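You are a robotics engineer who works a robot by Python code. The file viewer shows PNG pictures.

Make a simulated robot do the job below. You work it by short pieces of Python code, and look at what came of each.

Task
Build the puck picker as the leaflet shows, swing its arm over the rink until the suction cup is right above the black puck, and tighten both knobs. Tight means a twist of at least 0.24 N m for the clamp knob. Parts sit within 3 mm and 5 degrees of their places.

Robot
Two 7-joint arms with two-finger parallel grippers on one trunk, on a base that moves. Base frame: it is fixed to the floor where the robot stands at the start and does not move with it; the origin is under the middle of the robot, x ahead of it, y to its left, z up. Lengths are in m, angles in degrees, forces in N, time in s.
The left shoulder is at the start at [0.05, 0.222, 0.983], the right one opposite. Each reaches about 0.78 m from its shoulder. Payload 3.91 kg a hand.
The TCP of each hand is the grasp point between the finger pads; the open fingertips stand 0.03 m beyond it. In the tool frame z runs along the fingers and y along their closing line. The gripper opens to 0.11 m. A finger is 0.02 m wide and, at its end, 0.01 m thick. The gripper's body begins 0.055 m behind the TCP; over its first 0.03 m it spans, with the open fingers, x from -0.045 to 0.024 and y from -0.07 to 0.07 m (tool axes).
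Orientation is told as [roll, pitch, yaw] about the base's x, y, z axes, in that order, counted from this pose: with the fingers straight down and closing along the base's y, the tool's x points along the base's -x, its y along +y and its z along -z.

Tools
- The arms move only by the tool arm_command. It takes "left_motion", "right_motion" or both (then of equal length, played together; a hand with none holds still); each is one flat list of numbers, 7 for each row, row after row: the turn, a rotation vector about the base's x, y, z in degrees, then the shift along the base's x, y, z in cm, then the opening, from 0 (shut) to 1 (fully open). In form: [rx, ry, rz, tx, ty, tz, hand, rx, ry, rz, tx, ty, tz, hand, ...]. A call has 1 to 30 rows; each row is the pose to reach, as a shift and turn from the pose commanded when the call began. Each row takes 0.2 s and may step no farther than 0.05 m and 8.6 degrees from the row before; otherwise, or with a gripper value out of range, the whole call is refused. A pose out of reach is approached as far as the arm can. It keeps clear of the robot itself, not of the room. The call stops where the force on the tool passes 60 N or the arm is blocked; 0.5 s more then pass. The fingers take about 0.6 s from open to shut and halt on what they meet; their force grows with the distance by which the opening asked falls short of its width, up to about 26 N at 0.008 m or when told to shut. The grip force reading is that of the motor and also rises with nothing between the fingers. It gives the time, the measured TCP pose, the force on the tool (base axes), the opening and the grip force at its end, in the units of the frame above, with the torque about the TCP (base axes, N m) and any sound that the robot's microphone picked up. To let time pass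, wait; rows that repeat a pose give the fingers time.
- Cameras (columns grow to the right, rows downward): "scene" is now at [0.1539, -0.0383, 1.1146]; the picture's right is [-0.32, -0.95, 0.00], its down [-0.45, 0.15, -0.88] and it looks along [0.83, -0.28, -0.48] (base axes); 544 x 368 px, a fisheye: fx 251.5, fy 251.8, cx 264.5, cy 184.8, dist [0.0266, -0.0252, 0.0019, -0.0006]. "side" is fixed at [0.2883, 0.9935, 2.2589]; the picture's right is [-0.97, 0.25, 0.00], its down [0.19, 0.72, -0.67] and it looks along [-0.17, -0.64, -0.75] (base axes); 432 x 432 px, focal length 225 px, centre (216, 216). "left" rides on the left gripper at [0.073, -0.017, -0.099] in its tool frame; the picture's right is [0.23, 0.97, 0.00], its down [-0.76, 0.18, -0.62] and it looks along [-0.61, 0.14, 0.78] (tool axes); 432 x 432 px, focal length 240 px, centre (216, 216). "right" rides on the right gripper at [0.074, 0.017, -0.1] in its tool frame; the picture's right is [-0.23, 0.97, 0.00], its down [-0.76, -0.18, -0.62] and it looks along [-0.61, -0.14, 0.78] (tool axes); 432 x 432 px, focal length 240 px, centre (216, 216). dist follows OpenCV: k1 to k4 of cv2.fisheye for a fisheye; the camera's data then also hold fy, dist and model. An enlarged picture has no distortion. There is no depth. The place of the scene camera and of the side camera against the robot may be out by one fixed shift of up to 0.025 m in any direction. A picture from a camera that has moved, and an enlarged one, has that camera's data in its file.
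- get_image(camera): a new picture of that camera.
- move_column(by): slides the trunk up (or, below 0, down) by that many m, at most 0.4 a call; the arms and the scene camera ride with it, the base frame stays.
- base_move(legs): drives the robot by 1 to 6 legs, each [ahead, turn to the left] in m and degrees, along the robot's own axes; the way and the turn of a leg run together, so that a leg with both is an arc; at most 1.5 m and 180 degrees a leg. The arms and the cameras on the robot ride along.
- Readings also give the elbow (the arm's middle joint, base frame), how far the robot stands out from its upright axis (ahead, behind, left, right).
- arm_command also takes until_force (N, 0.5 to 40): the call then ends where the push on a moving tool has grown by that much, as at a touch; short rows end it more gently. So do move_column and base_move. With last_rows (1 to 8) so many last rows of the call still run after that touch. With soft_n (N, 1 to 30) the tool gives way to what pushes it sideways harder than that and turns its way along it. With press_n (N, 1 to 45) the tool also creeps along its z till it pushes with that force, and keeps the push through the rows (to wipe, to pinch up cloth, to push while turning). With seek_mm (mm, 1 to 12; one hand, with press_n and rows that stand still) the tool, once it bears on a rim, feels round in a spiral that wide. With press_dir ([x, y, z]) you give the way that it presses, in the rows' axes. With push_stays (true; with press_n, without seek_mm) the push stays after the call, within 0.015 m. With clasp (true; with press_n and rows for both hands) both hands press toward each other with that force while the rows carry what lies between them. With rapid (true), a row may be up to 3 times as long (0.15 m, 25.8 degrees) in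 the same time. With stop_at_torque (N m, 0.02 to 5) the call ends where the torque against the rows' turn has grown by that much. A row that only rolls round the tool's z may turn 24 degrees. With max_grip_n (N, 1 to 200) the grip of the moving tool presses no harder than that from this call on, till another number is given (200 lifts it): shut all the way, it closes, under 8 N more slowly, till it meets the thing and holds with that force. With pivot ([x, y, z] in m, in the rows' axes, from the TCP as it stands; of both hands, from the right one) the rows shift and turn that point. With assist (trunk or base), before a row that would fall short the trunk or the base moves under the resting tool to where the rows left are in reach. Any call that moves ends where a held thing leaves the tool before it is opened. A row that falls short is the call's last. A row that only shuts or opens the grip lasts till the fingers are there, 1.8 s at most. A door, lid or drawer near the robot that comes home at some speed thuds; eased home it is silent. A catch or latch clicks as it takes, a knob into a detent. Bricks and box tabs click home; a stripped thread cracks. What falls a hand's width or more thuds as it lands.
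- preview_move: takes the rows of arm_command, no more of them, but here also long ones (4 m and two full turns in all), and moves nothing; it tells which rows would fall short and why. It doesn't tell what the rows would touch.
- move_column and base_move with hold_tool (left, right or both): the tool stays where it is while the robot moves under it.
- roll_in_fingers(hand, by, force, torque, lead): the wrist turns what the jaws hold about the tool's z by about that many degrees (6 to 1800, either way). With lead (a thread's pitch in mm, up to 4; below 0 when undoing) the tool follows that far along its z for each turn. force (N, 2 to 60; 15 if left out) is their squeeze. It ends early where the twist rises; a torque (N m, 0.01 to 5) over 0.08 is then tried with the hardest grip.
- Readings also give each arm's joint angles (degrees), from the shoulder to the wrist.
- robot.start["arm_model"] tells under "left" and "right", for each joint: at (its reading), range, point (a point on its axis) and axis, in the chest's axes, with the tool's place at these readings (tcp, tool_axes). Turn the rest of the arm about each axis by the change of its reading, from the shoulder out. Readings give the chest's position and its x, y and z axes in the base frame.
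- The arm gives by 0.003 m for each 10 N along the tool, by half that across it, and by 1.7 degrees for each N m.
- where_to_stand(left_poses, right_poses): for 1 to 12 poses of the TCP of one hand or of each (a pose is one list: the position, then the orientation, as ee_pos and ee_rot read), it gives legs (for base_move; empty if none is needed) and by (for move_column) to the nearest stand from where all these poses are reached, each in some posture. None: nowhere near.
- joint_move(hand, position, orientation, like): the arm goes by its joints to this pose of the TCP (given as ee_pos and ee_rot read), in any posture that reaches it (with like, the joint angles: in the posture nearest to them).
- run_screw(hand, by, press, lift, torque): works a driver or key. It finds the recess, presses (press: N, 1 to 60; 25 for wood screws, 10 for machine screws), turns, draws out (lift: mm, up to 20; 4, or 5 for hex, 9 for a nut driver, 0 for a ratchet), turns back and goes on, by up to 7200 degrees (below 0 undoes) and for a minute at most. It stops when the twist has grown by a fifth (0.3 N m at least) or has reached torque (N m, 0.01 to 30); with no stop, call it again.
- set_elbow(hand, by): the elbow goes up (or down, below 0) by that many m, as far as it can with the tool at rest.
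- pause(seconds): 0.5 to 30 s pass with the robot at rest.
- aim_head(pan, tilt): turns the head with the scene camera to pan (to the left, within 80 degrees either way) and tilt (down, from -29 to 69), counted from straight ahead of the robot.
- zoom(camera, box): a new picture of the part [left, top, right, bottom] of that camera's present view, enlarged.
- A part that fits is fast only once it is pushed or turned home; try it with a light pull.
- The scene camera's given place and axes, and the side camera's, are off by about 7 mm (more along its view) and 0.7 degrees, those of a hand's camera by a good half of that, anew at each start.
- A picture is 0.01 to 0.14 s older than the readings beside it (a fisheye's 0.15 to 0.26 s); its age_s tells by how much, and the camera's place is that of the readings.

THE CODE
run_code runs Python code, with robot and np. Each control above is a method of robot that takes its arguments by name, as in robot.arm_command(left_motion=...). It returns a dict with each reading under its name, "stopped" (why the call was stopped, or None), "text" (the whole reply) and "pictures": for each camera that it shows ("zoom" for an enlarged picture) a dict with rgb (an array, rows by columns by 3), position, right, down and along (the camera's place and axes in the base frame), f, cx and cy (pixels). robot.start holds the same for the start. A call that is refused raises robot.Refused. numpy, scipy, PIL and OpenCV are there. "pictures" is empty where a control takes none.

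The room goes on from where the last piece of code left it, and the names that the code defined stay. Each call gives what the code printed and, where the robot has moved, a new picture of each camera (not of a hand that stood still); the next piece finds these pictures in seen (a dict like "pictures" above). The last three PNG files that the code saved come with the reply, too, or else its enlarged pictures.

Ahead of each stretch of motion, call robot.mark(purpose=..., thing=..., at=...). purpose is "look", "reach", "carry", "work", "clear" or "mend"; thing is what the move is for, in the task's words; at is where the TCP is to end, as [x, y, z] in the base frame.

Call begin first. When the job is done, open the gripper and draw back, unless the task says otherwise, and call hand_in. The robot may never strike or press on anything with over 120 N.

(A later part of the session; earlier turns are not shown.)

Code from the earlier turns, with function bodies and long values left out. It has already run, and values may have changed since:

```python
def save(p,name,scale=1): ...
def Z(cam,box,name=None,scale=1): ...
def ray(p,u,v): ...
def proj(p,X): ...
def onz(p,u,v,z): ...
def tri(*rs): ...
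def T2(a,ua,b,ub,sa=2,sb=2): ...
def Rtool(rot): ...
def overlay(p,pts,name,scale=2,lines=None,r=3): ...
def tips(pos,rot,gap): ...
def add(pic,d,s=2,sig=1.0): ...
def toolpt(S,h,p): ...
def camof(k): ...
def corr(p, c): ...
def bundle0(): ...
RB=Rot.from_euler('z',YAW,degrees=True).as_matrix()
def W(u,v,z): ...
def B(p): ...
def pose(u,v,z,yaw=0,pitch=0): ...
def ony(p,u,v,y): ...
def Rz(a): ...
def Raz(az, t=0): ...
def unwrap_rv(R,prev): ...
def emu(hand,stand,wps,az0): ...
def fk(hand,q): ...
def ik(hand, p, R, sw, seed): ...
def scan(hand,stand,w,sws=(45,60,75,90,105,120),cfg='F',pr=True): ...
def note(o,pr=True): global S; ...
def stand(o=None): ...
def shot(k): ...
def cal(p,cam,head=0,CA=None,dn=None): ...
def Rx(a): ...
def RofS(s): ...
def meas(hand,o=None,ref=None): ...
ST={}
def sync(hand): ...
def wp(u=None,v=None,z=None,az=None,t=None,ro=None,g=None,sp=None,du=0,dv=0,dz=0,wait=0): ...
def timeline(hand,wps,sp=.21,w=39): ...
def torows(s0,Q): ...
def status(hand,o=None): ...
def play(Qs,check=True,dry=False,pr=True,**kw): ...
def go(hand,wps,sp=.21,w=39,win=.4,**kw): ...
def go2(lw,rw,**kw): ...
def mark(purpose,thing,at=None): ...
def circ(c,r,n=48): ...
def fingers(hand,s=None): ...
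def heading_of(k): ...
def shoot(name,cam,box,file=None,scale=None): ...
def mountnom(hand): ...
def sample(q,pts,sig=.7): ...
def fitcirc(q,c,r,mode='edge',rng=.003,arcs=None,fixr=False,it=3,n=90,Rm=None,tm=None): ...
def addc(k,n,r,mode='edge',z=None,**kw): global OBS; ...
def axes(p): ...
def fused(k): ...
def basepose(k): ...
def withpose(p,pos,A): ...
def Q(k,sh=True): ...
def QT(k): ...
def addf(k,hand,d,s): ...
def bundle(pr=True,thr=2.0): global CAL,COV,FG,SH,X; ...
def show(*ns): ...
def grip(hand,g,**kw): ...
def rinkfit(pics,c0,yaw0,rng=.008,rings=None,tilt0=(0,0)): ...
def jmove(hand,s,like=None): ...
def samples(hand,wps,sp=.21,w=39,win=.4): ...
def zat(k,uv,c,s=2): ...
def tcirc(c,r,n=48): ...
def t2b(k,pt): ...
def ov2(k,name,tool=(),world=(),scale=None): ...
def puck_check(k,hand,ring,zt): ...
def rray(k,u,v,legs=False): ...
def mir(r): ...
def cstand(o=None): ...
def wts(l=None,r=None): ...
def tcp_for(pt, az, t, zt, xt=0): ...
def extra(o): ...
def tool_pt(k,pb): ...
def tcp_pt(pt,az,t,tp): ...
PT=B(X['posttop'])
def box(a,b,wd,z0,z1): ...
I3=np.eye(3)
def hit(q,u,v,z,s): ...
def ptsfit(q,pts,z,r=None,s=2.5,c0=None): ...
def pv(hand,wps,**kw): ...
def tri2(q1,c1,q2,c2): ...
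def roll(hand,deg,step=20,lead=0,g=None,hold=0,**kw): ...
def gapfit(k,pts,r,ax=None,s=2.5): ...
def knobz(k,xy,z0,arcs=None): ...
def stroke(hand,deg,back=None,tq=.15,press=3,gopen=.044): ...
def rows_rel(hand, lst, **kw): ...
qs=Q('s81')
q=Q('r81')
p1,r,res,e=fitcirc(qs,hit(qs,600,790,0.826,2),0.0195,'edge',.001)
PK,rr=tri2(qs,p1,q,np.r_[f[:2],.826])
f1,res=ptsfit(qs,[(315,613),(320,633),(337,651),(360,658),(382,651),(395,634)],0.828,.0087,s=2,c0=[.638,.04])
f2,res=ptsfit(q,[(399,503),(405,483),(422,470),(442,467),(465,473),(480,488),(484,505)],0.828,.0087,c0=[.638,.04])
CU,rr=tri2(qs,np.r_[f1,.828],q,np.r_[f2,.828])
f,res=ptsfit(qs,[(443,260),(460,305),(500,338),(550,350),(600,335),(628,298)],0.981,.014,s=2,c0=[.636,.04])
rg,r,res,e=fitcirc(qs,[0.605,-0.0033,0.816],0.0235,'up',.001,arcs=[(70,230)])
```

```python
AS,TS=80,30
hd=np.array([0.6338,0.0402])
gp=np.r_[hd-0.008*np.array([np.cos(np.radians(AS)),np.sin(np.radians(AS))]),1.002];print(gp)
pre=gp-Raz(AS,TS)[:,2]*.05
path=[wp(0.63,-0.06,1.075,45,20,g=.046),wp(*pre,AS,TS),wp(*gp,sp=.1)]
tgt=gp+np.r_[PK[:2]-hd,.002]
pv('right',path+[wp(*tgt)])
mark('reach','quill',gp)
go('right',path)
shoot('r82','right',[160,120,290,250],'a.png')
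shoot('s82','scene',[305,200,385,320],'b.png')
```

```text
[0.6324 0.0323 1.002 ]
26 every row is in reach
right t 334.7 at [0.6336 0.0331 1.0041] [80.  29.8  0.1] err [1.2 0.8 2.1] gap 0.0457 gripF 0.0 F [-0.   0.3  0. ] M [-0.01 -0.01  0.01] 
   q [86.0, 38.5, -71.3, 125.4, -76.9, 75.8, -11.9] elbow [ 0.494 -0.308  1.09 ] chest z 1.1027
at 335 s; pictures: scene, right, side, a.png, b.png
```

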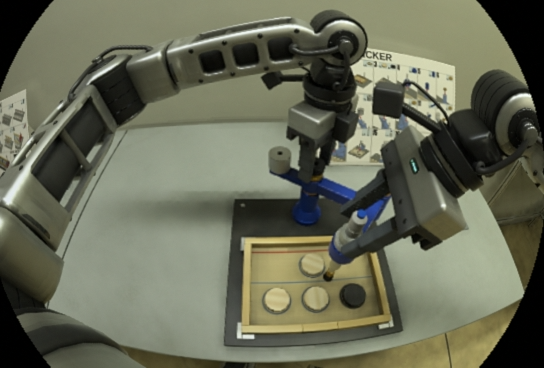

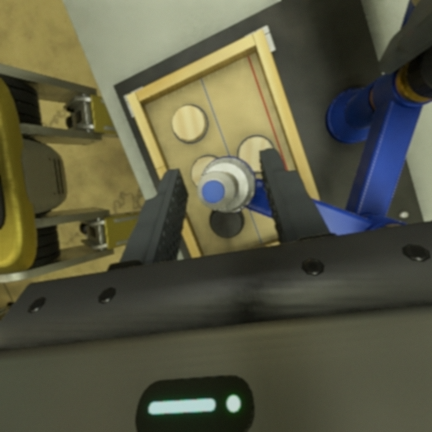

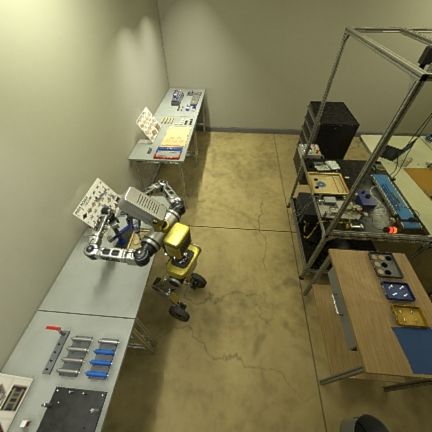

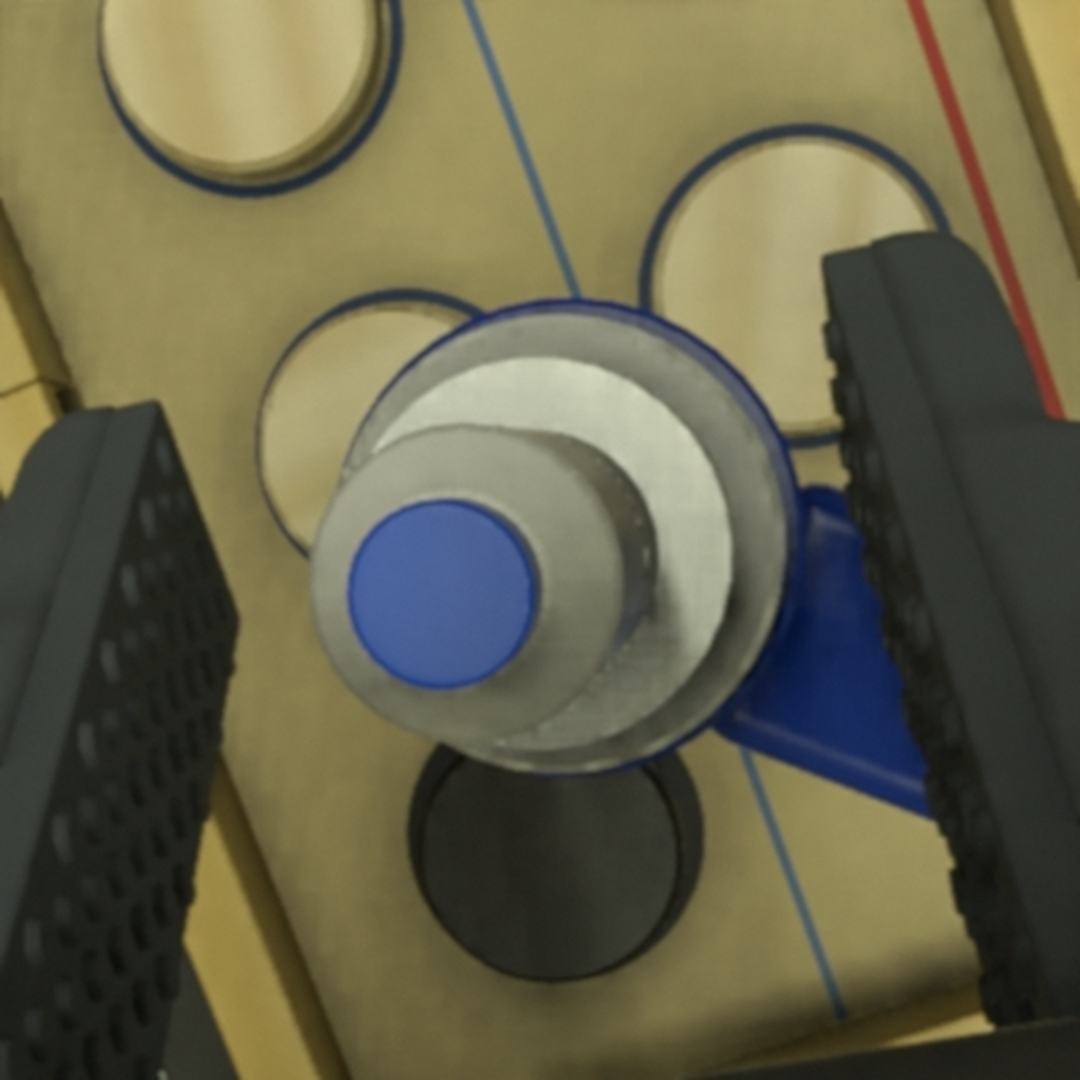

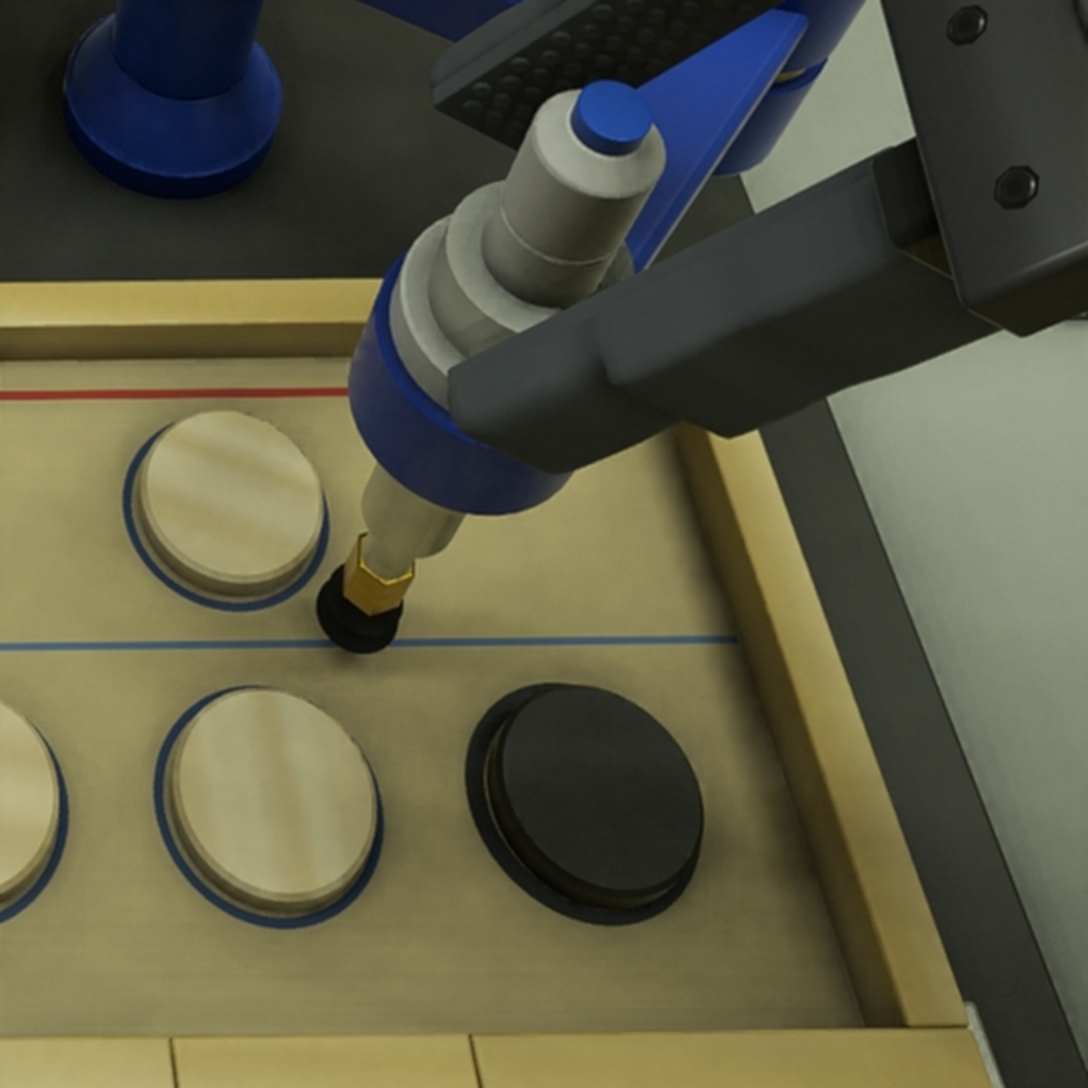

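```python
k='r82';q=Q(k);qs=Q('s82')
f,res=ptsfit(q,[(378,442),(430,390),(500,360),(570,359),(650,392),(710,460),(733,550),(715,645),(660,712),(600,742),(540,751)],0.981,c0=hd);print('head',f,res)
b1,r,res,e=fitcirc(q,hit(q,442,594,1.021,2.5),0.005,'edge',.0008);print(b1.round(4),r,res)
b2,r,res,e=fitcirc(qs,hit(qs,615,112,1.021,2),0.005,'edge',.0006,arcs=[(-100,30)],fixr=True);print(b2.round(4),r,res)
print('fit top',tri2(q,b1,qs,b2))
print('tool',tool_pt(k,[f[0],f[1],.977]).round(4))
mark('reach','quill',gp)
qq=ST['right'].copy();qq[2]-=.0025
q1=qq.copy();q1[6]=.04
q2=qq.copy();q2[6]=0
play({'right':np.array([q1,q1,q2,q2,q2])},check=False)
shoot('r83','right',[160,120,290,250],'a.png')
shoot('s83','scene',[305,200,385,320],'b.png')
```

```text
head [0.6352 0.0394 0.0142] 0.128
[0.634  0.0398 1.021 ] 0.005085778968789556 0.06636724550162501
[0.6327 0.0401 1.021 ] 0.005 0.029367997505214474
fit top (array([0.6337, 0.0397, 1.0197]), [0.0002, 0.0002])
tool [-0.0079  0.0005  0.0267]
right t 336.1 at [0.6338 0.0344 1.    ] [80.  29.8  0.1] err [1.4 2.1 0.5] gap 0.0268 gripF 26.5 F [-0.1 -0.1  1.2] M [-0.01  0.01  0.01] 
   q [85.7, 38.3, -71.6, 125.5, -77.4, 75.6, -11.8] elbow [ 0.496 -0.31   1.09 ] chest z 1.1027
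at 336 s; pictures: scene, right, side, a.png, b.png
```

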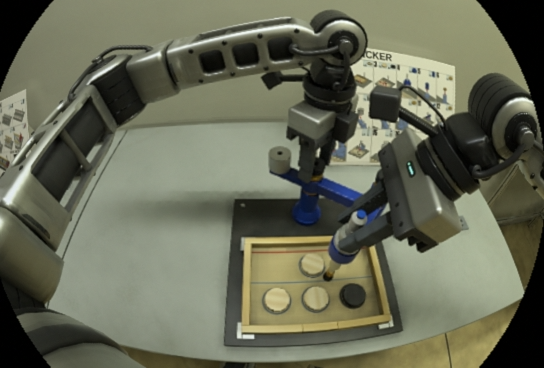

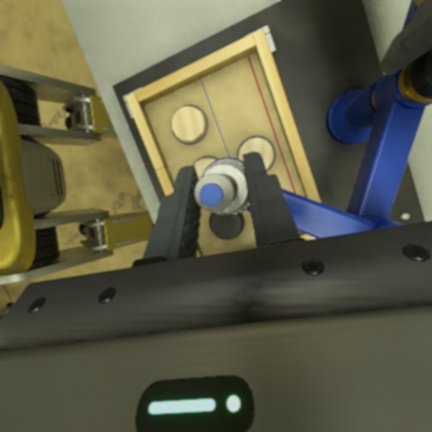

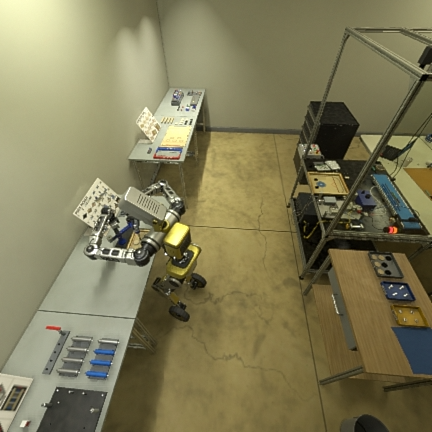

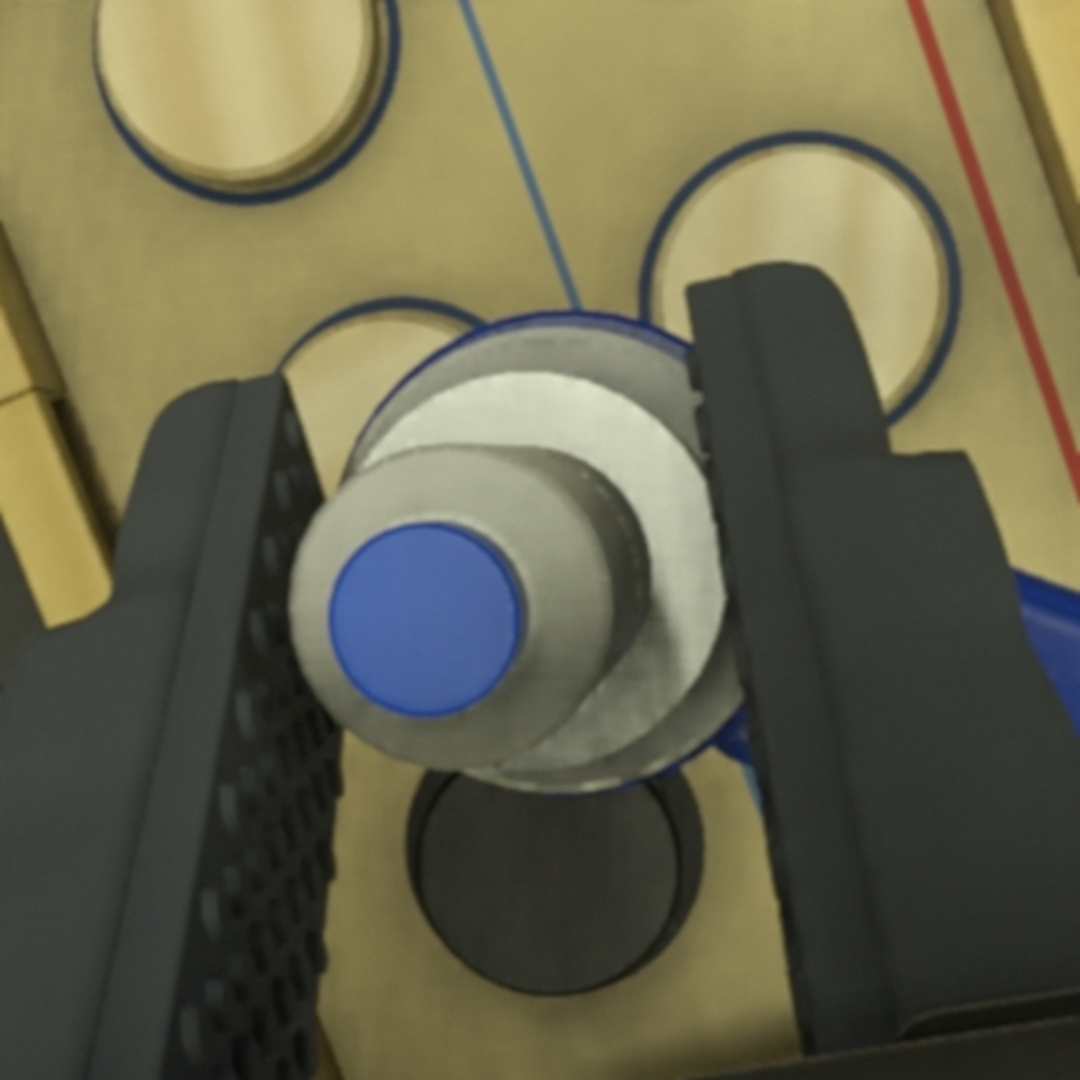

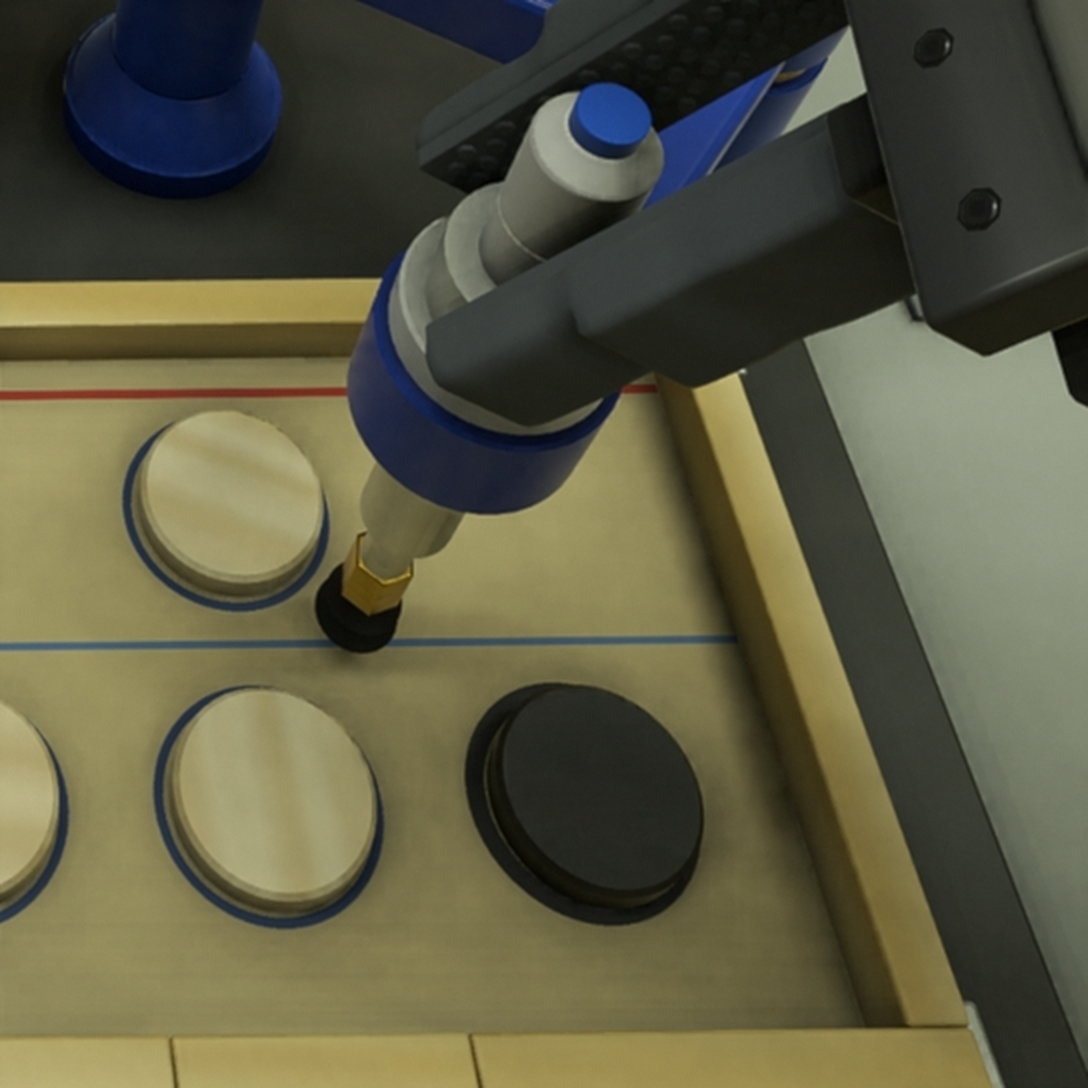

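```python
mark('work','arm of the puck picker',ST['right'][:3]+[-.0326,-.0442,.0025])
o=go('right',[wp(dz=.0025,du=-.002,dv=-.003,sp=.02),wp(du=-.0306,dv=-.0412,sp=.05)],until_force=7)
shoot('r84','right',[160,120,290,250],'a.png')
shoot('s84','scene',[325,215,425,320],'b.png')
shoot('s84z','scene',[330,272,376,318],'c.png')
```

```text
right t 339.0 at [ 0.6005 -0.0116  1.0016] [80.  29.8 -0. ] err [ 0.7  0.2 -0.4] gap 0.0268 gripF 25.2 F [-0.5 -0.5 -1.4] M [ 0.01 -0.06  0.02] 
   q [83.6, 50.6, -67.7, 132.2, -72.5, 77.0, -17.1] elbow [ 0.441 -0.339  1.088] chest z 1.1027
at 339 s; pictures: scene, right, side, a.png, b.png, c.png
```

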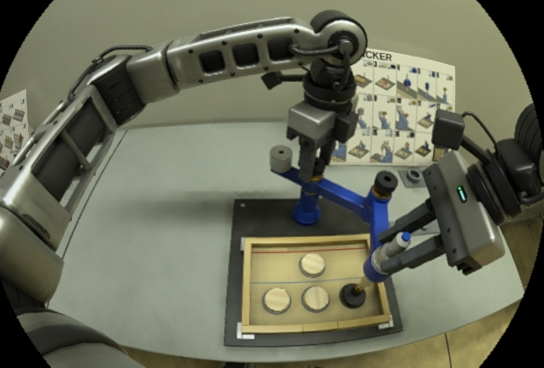

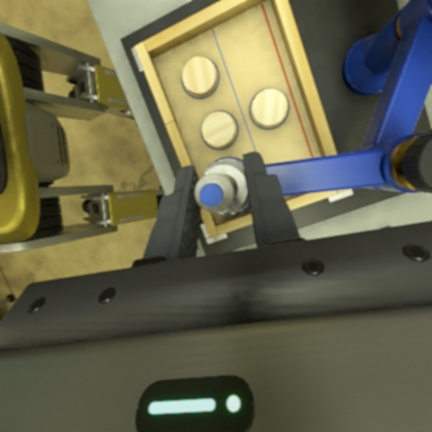

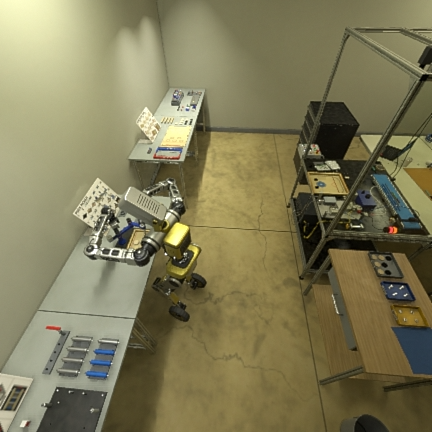

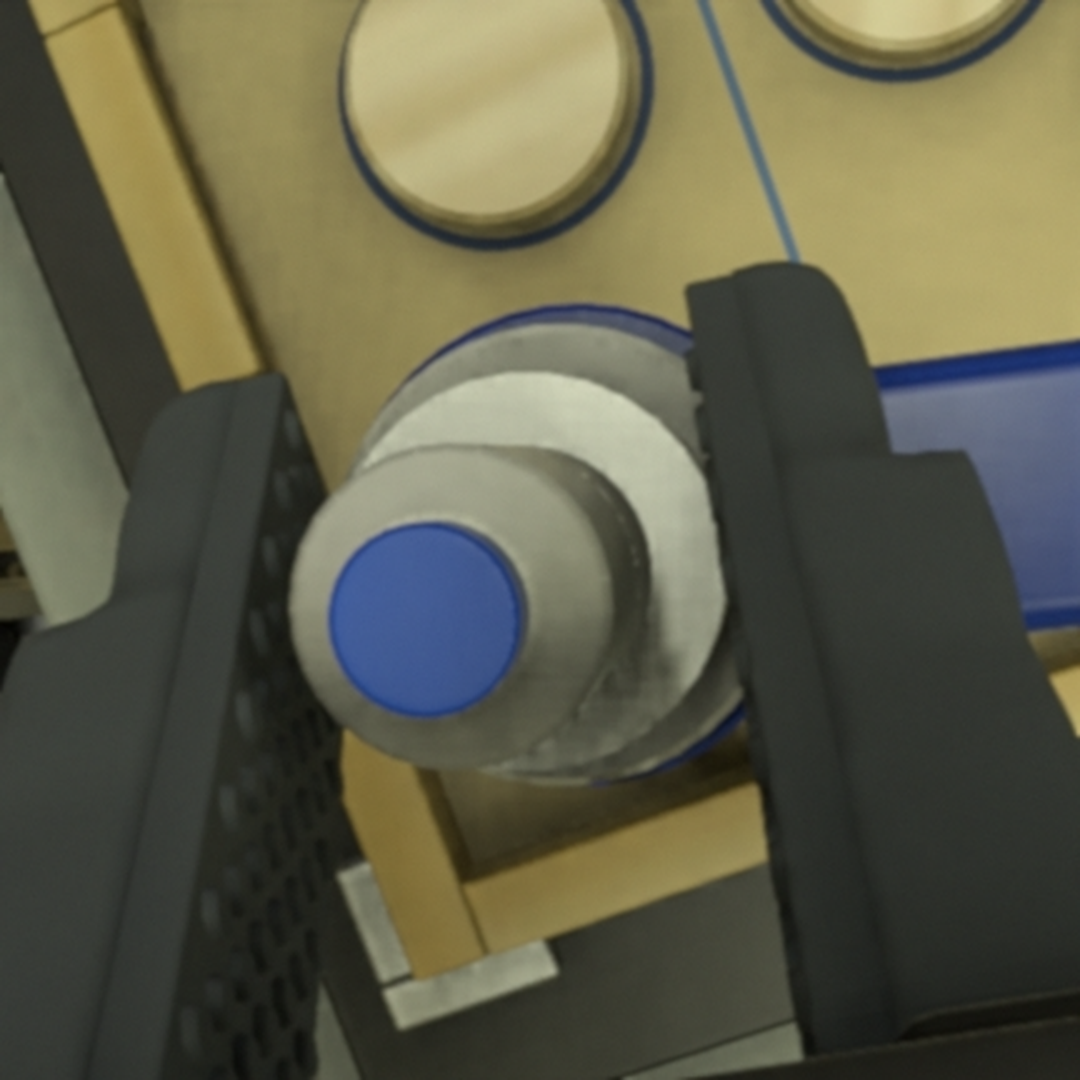

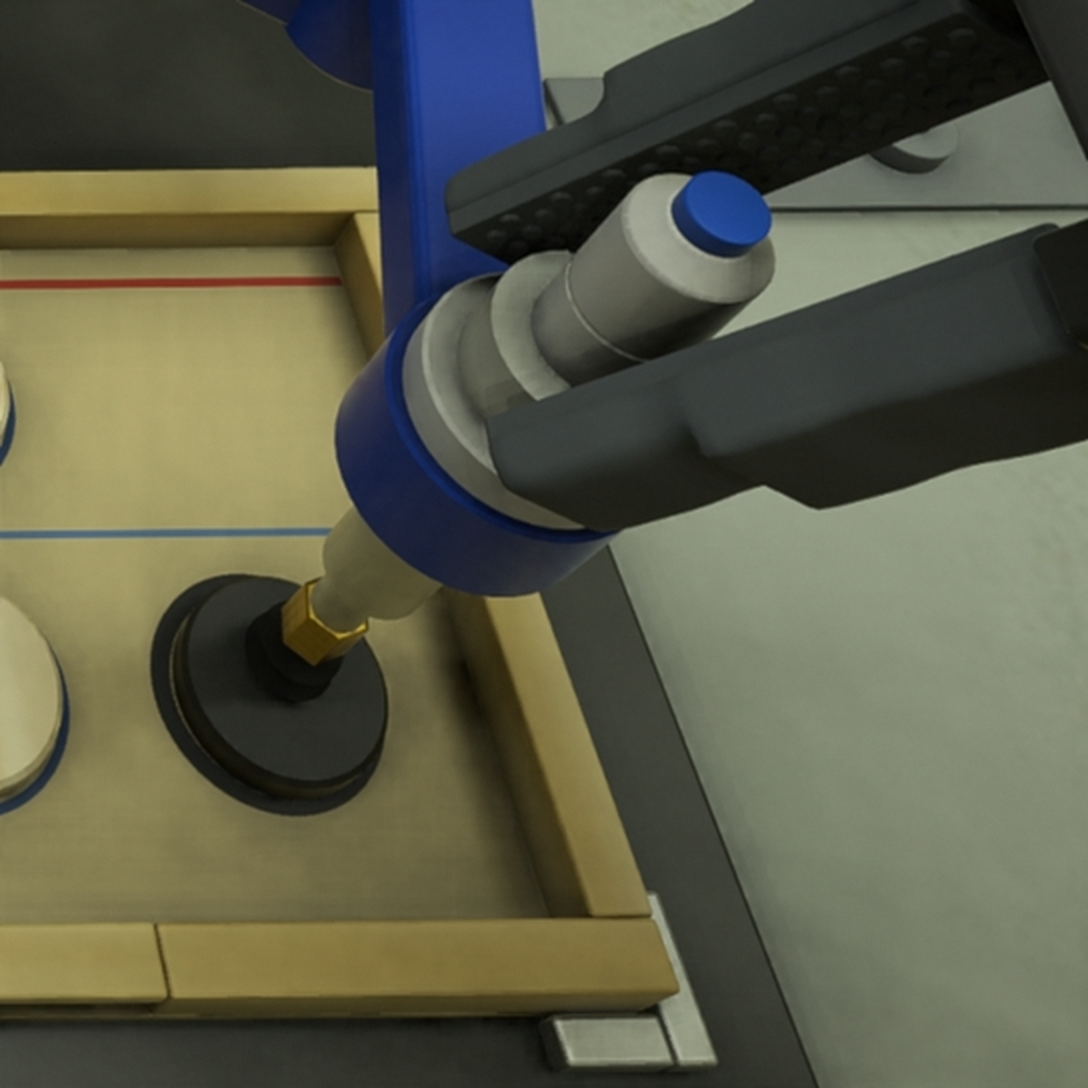

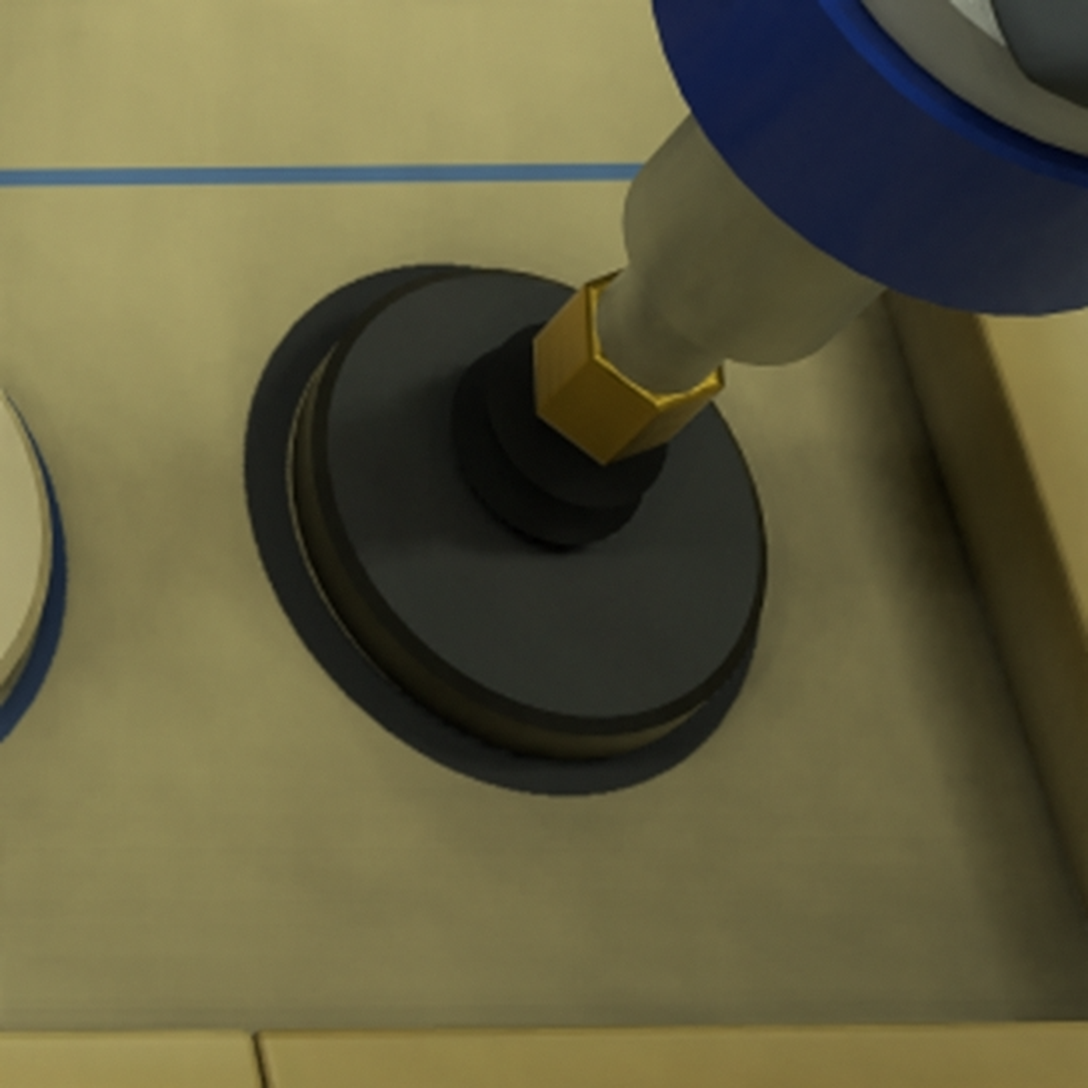

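```python
def cupmeas(k,zc,c0=None,file=None):
    qs=Q(k)
    p,r,res,e=fitcirc(qs,[0.6044,-0.0052,0.8264],0.019,'down',.0012,arcs=[(60,270)]);print('puck',p.round(4),round(r,4),round(res,3))
    c0=[p[0]+.002,p[1],zc] if c0 is None else [*c0[:2],zc]
    c,r,res,e=fitcirc(qs,c0,0.0087,'up',.003,arcs=[(60,225)],fixr=True,it=4);print('cup',c.round(4),round(res,3),'offset mm',((c-p)[:2]*1e3).round(1))
    if file: ov2(k,file,world=[circ(p,.019),circ(c,.0087)])
    return p,c
p,c=cupmeas('s84z',0.8305,file='a.png')
k='r84';q=Q(k);qs=Q('s84')
b1,r,res,e=fitcirc(q,hit(q,426,619,1.021,2.5),0.005,'edge',.0008)
f,res=ptsfit(qs,[(685,195),(697,177),(720,171),(748,182),(770,208),(768,232),(748,245),(715,238)],1.021,.005,s=2,c0=b1);print(b1.round(4),f,res)
print('fit top',tri2(q,b1,qs,np.r_[f,1.021]))
f,res=ptsfit(q,[(360,468),(420,405),(490,374),(560,373),(640,405),(700,475),(725,580),(700,675),(650,735),(600,762),(530,772)],0.982,c0=b1);print('head',f,res)
f,res=ptsfit(qs,[(337,440),(350,495),(390,550),(445,585),(500,596),(550,586)],0.934,.020,s=2,c0=b1);print('boss bottom',f,res)
```

```text
puck [ 0.6044 -0.0048  0.8264] 0.0193 0.014
cup [ 0.6063 -0.0047  0.8305] 0.11 offset mm [1.9 0.1]
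[ 0.6002 -0.0058  1.021 ] [ 0.6007 -0.0042] 0.472
fit top (array([ 0.6006, -0.0053,  1.0204]), [0.0007, 0.0007])
head [ 0.6015 -0.0062  0.0141] 0.172
boss bottom [ 0.6033 -0.0028] 0.44
at 339 s; pictures: a.png
```

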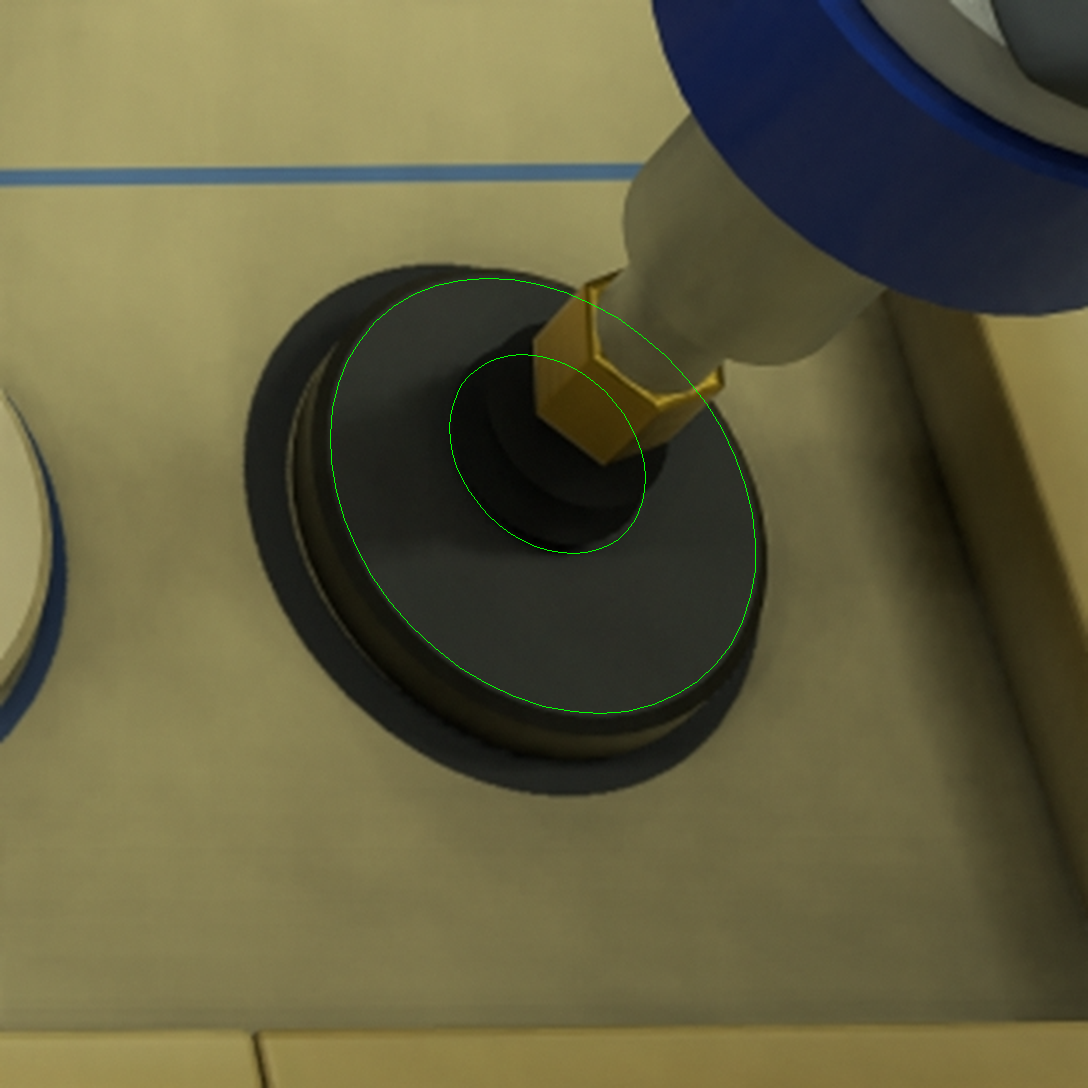

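```python
status('left')
shoot('l85','left',[165,135,275,245],'a.png')
q=QT('l85')
for z in [0.013,0.0145,0.016]:
    c,r,res,e=fitcirc(q,[0,0,z],0.006,'up',.002,Rm=I3)
    c2,r2,res2,e=fitcirc(q,c,0.0165,'edge',.0012,Rm=I3);print(z,c.round(5),round(r,5),round(res,3),c2.round(5),round(r2,5),round(res2,3))
print(tool_pt('l85',[PT[0],PT[1],0.9546]))
```

```text
left t 339.0 at [0.7835 0.0595 0.969 ] [46.   0.8 -0. ] err [ 0.1 -0.2  0.1] gap 0.0459 gripF 0.1 F [ 1.1 -0.8 -0.8] M [0.04 0.01 0.02] 
   q [91.4, 21.2, -81.2, 92.5, -88.8, 99.9, 136.8] elbow [0.768 0.342 1.111] chest z 1.1027
0.013 [ 0.0012 -0.0002  0.013 ] 0.00605 0.02 [ 0.0016 -0.0003  0.013 ] 0.01689 0.077
0.0145 [0.0002 0.0001 0.0145] 0.00612 0.02 [ 0.0007 -0.      0.0145] 0.0171 0.078
0.016 [-0.0007  0.0003  0.016 ] 0.0062 0.02 [-0.0003  0.0002  0.016 ] 0.01731 0.078
[ 0.0009 -0.0003  0.0141]
at 339 s; pictures: a.png
```

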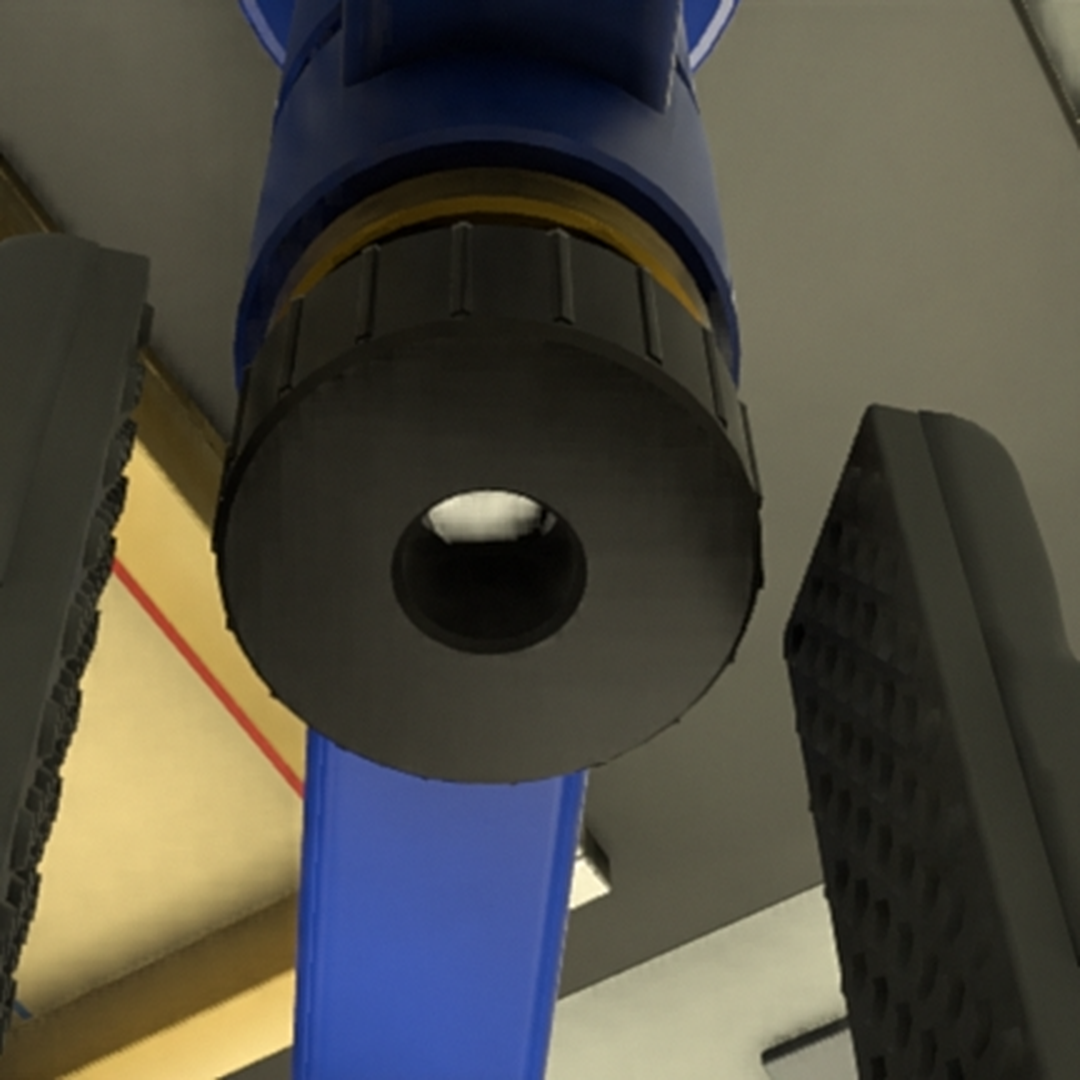

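```python
mark('work','knob',[PT[0],PT[1],0.968])
qq=ST['left'].copy();qq[0]+=.0005;qq[1]+=.0005;qq[4]=0.1;qq[5]=0
q1=qq.copy();q1[6]=.04
q2=qq.copy();q2[6]=0
play({'left':np.array([q1,q2,q2])},check=False)
o=note(robot.roll_in_fingers(hand='left',by=420,force=15,torque=0.36,lead=1.5))
print(o['text'])
ST['left'][3]=-60;ST['left'][6]=o['left_finger_gap'];sync('left');status('left');status('right')
shoot('s86','scene',[280,130,360,210],'b.png')
shoot('s86z','scene',[330,272,376,318])
p,c=cupmeas('s86z',0.8305,file='a.png')
```

```text
left t 339.9 at [0.7836 0.0598 0.9691] [46.   0.1 -0.2] err [-0.3 -0.4  0.2] gap 0.0328 gripF 26.5 F [-0.8 -3.5  0.8] M [ 0.06 -0.06  0.01] 
   q [91.1, 21.7, -80.9, 92.8, -88.6, 99.4, 136.6] elbow [0.767 0.344 1.112] chest z 1.1027
time_s: 364.1
left_ee_pos: [0.76, -0.1984, 0.9669]
left_ee_rot: [0.1, 0.4, 81.6]
left_force: [0.0, -0.2, -0.1]
left_mean force: [0.05, -0.01, -0.14]
left_moment: [0.02, 0.02, -0.03]
left_finger_gap: 0.051
left_finger_force: 0.1
left_joint angles: [89.3, 21.6, -78.9, 93.0, -90.3, 100.5, 11.3]
left_elbow: [0.8363, 0.0747, 1.1021]
right_ee_pos: [0.564, -0.2063, 1.0017]
right_ee_rot: [-0.1, 29.8, -119.0]
right_force: [0.4, -0.1, -0.3]
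right_mean force: [-0.41, -0.12, -0.66]
right_moment: [0.0, 0.0, 0.01]
right_finger_gap: 0.0268
right_finger_force: 26.0
right_joint angles: [83.6, 50.5, -67.7, 132.2, -72.5, 77.0, -17.1]
right_elbow: [0.3071, -0.4641, 1.0879]
trunk travel left (down, up): [-0.344, 0.138]
robot x, y, heading: [0.381, 0.0377, -38.4]
stands out: [0.521, 0.293, 0.376, 0.507]
chest position: [0.3791, 0.0369, 1.1027]
chest axes: [[0.7846, -0.62, 0.0], [0.62, 0.7846, 0.0], [0.0, 0.0, 1.0]]
head pan, tilt: [18.9, 47.0]
stops so far: 1
fingers rolled: 304.0
strokes: 4
stopped: the twist at the wrist rose to the torque asked for
left t 364.1 at [0.7832 0.0598 0.9669] [-79.4   0.4  -0.1] err [0. 0. 0.] gap 0.051 gripF 0.1 F [ 0.1 -0.2 -0.1] M [ 0.01  0.03 -0.03] 
   q [89.3, 21.6, -78.9, 93.0, -90.3, 100.5, 11.3] elbow [0.766 0.343 1.102] chest z 1.1027
right t 364.1 at [ 0.6004 -0.0114  1.0017] [80.  29.8  0.1] err [ 0.6  0.4 -0.3] gap 0.0268 gripF 26.0 F [ 0.4  0.  -0.3] M [0.   0.   0.01] 
   q [83.6, 50.5, -67.7, 132.2, -72.5, 77.0, -17.1] elbow [ 0.441 -0.339  1.088] chest z 1.1027
puck [ 0.6044 -0.0047  0.8264] 0.0193 0.009
cup [ 0.6053 -0.006   0.8305] 0.187 offset mm [ 0.8 -1.3]
at 364 s; pictures: scene, left, side, b.png, a.png
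```

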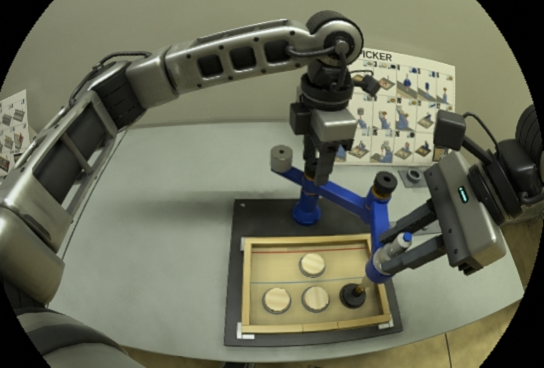

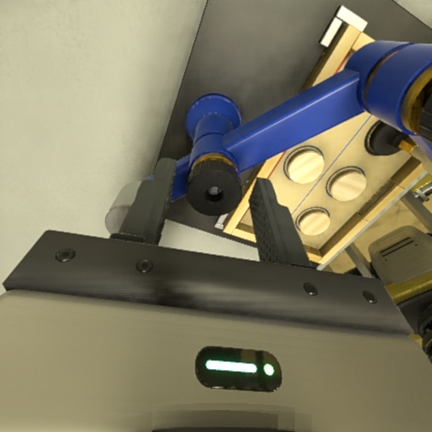

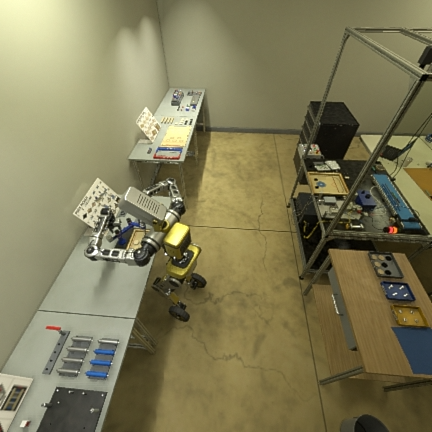

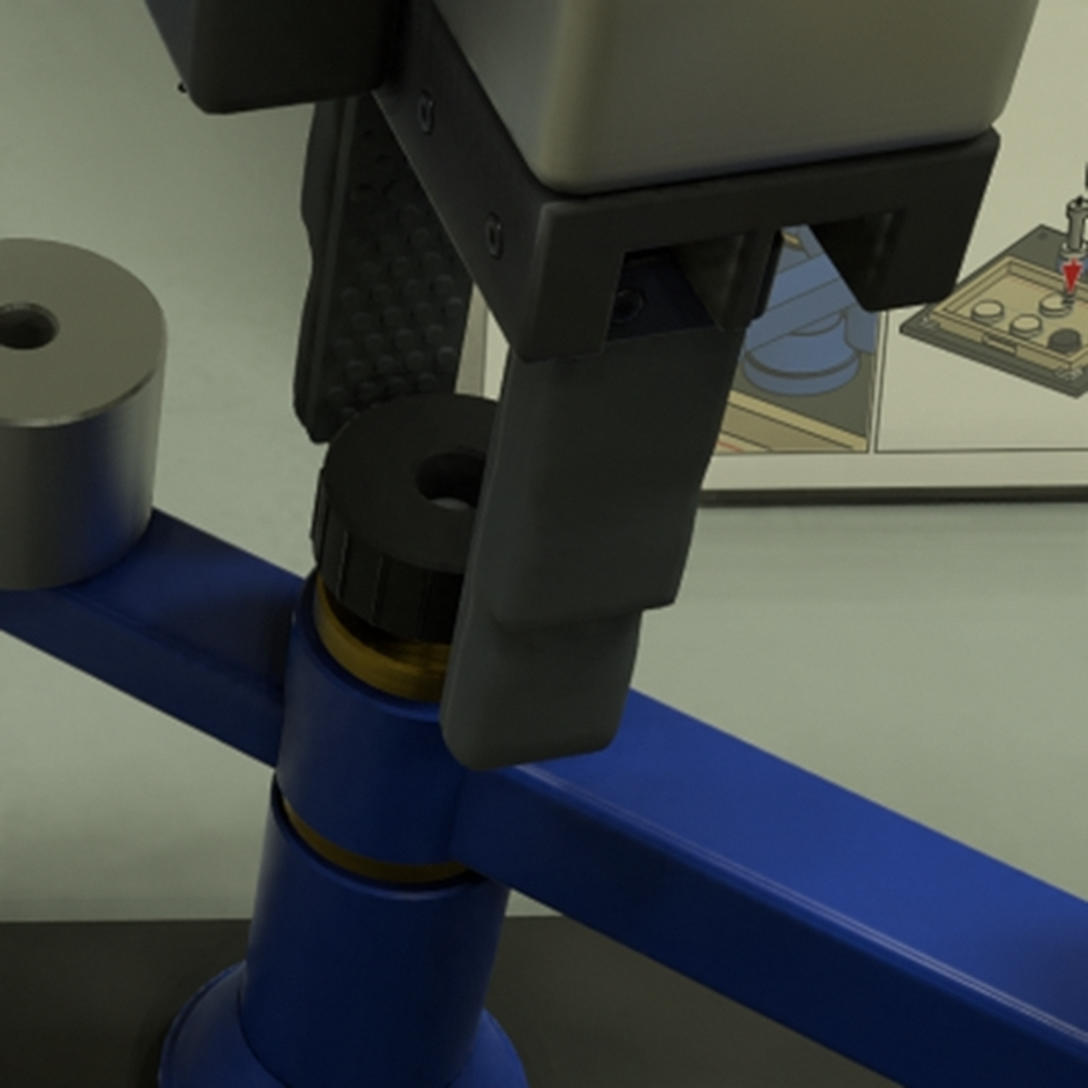

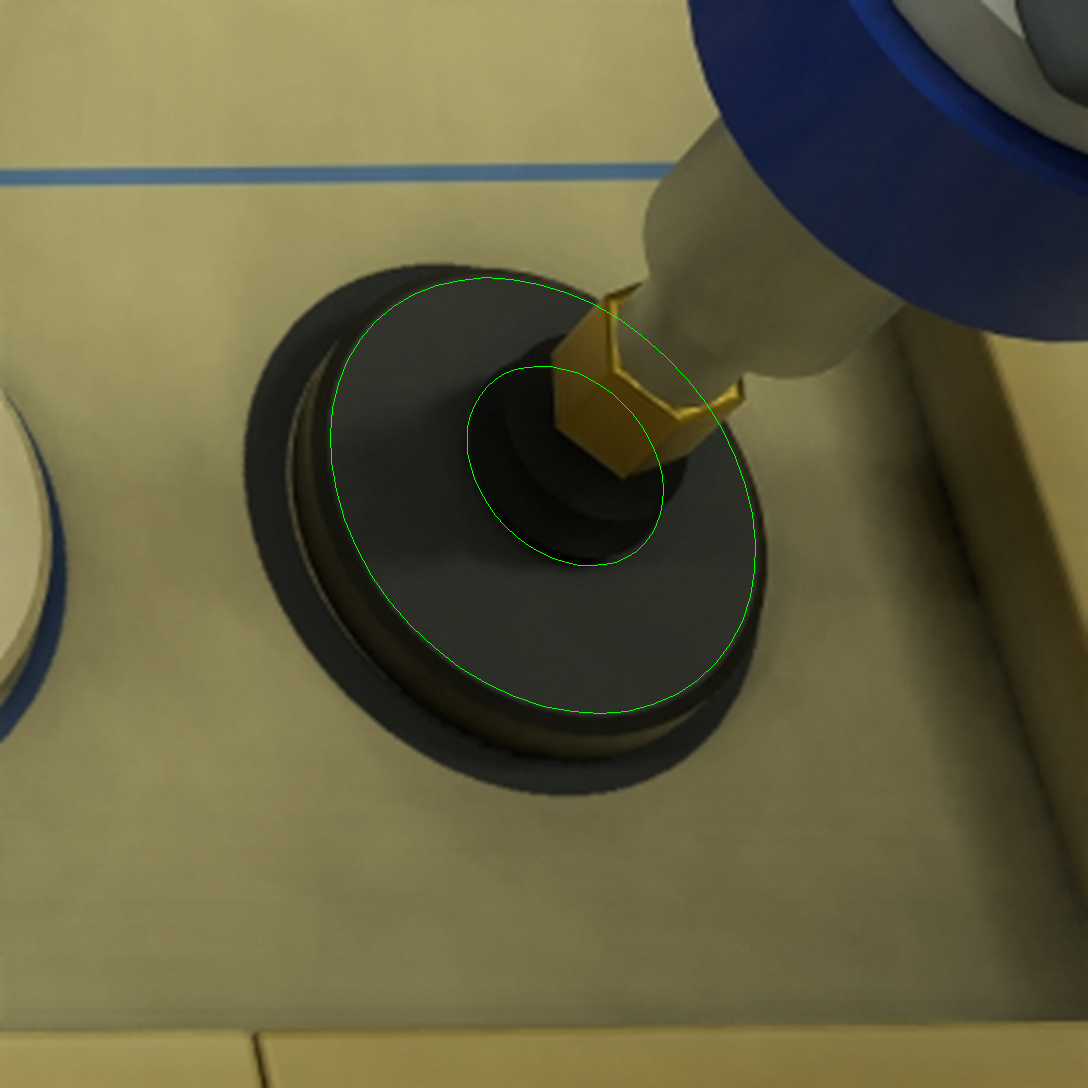

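```python
shoot('r87','right',[160,120,290,250],'a.png')
shoot('s87','scene',[325,215,425,320],'b.png')
shoot('l87','left',[345,105,415,175],'c.png')
k='r87';q=Q(k);qs=Q('s87')
b1,r,res,e=fitcirc(q,hit(q,426,619,1.021,2.5),0.005,'edge',.0015);print('fit top',b1.round(4),r,res)
print(knobz('s86',[0.783,0.0598],0.9536,arcs=[(20,200)]))
```

```text
fit top [ 0.6002 -0.0056  1.021 ] 0.005085376776734155 0.06572837295942043
(array([0.7828, 0.0589, 0.9528]), 0.091)
at 364 s; pictures: a.png, b.png, c.png
```

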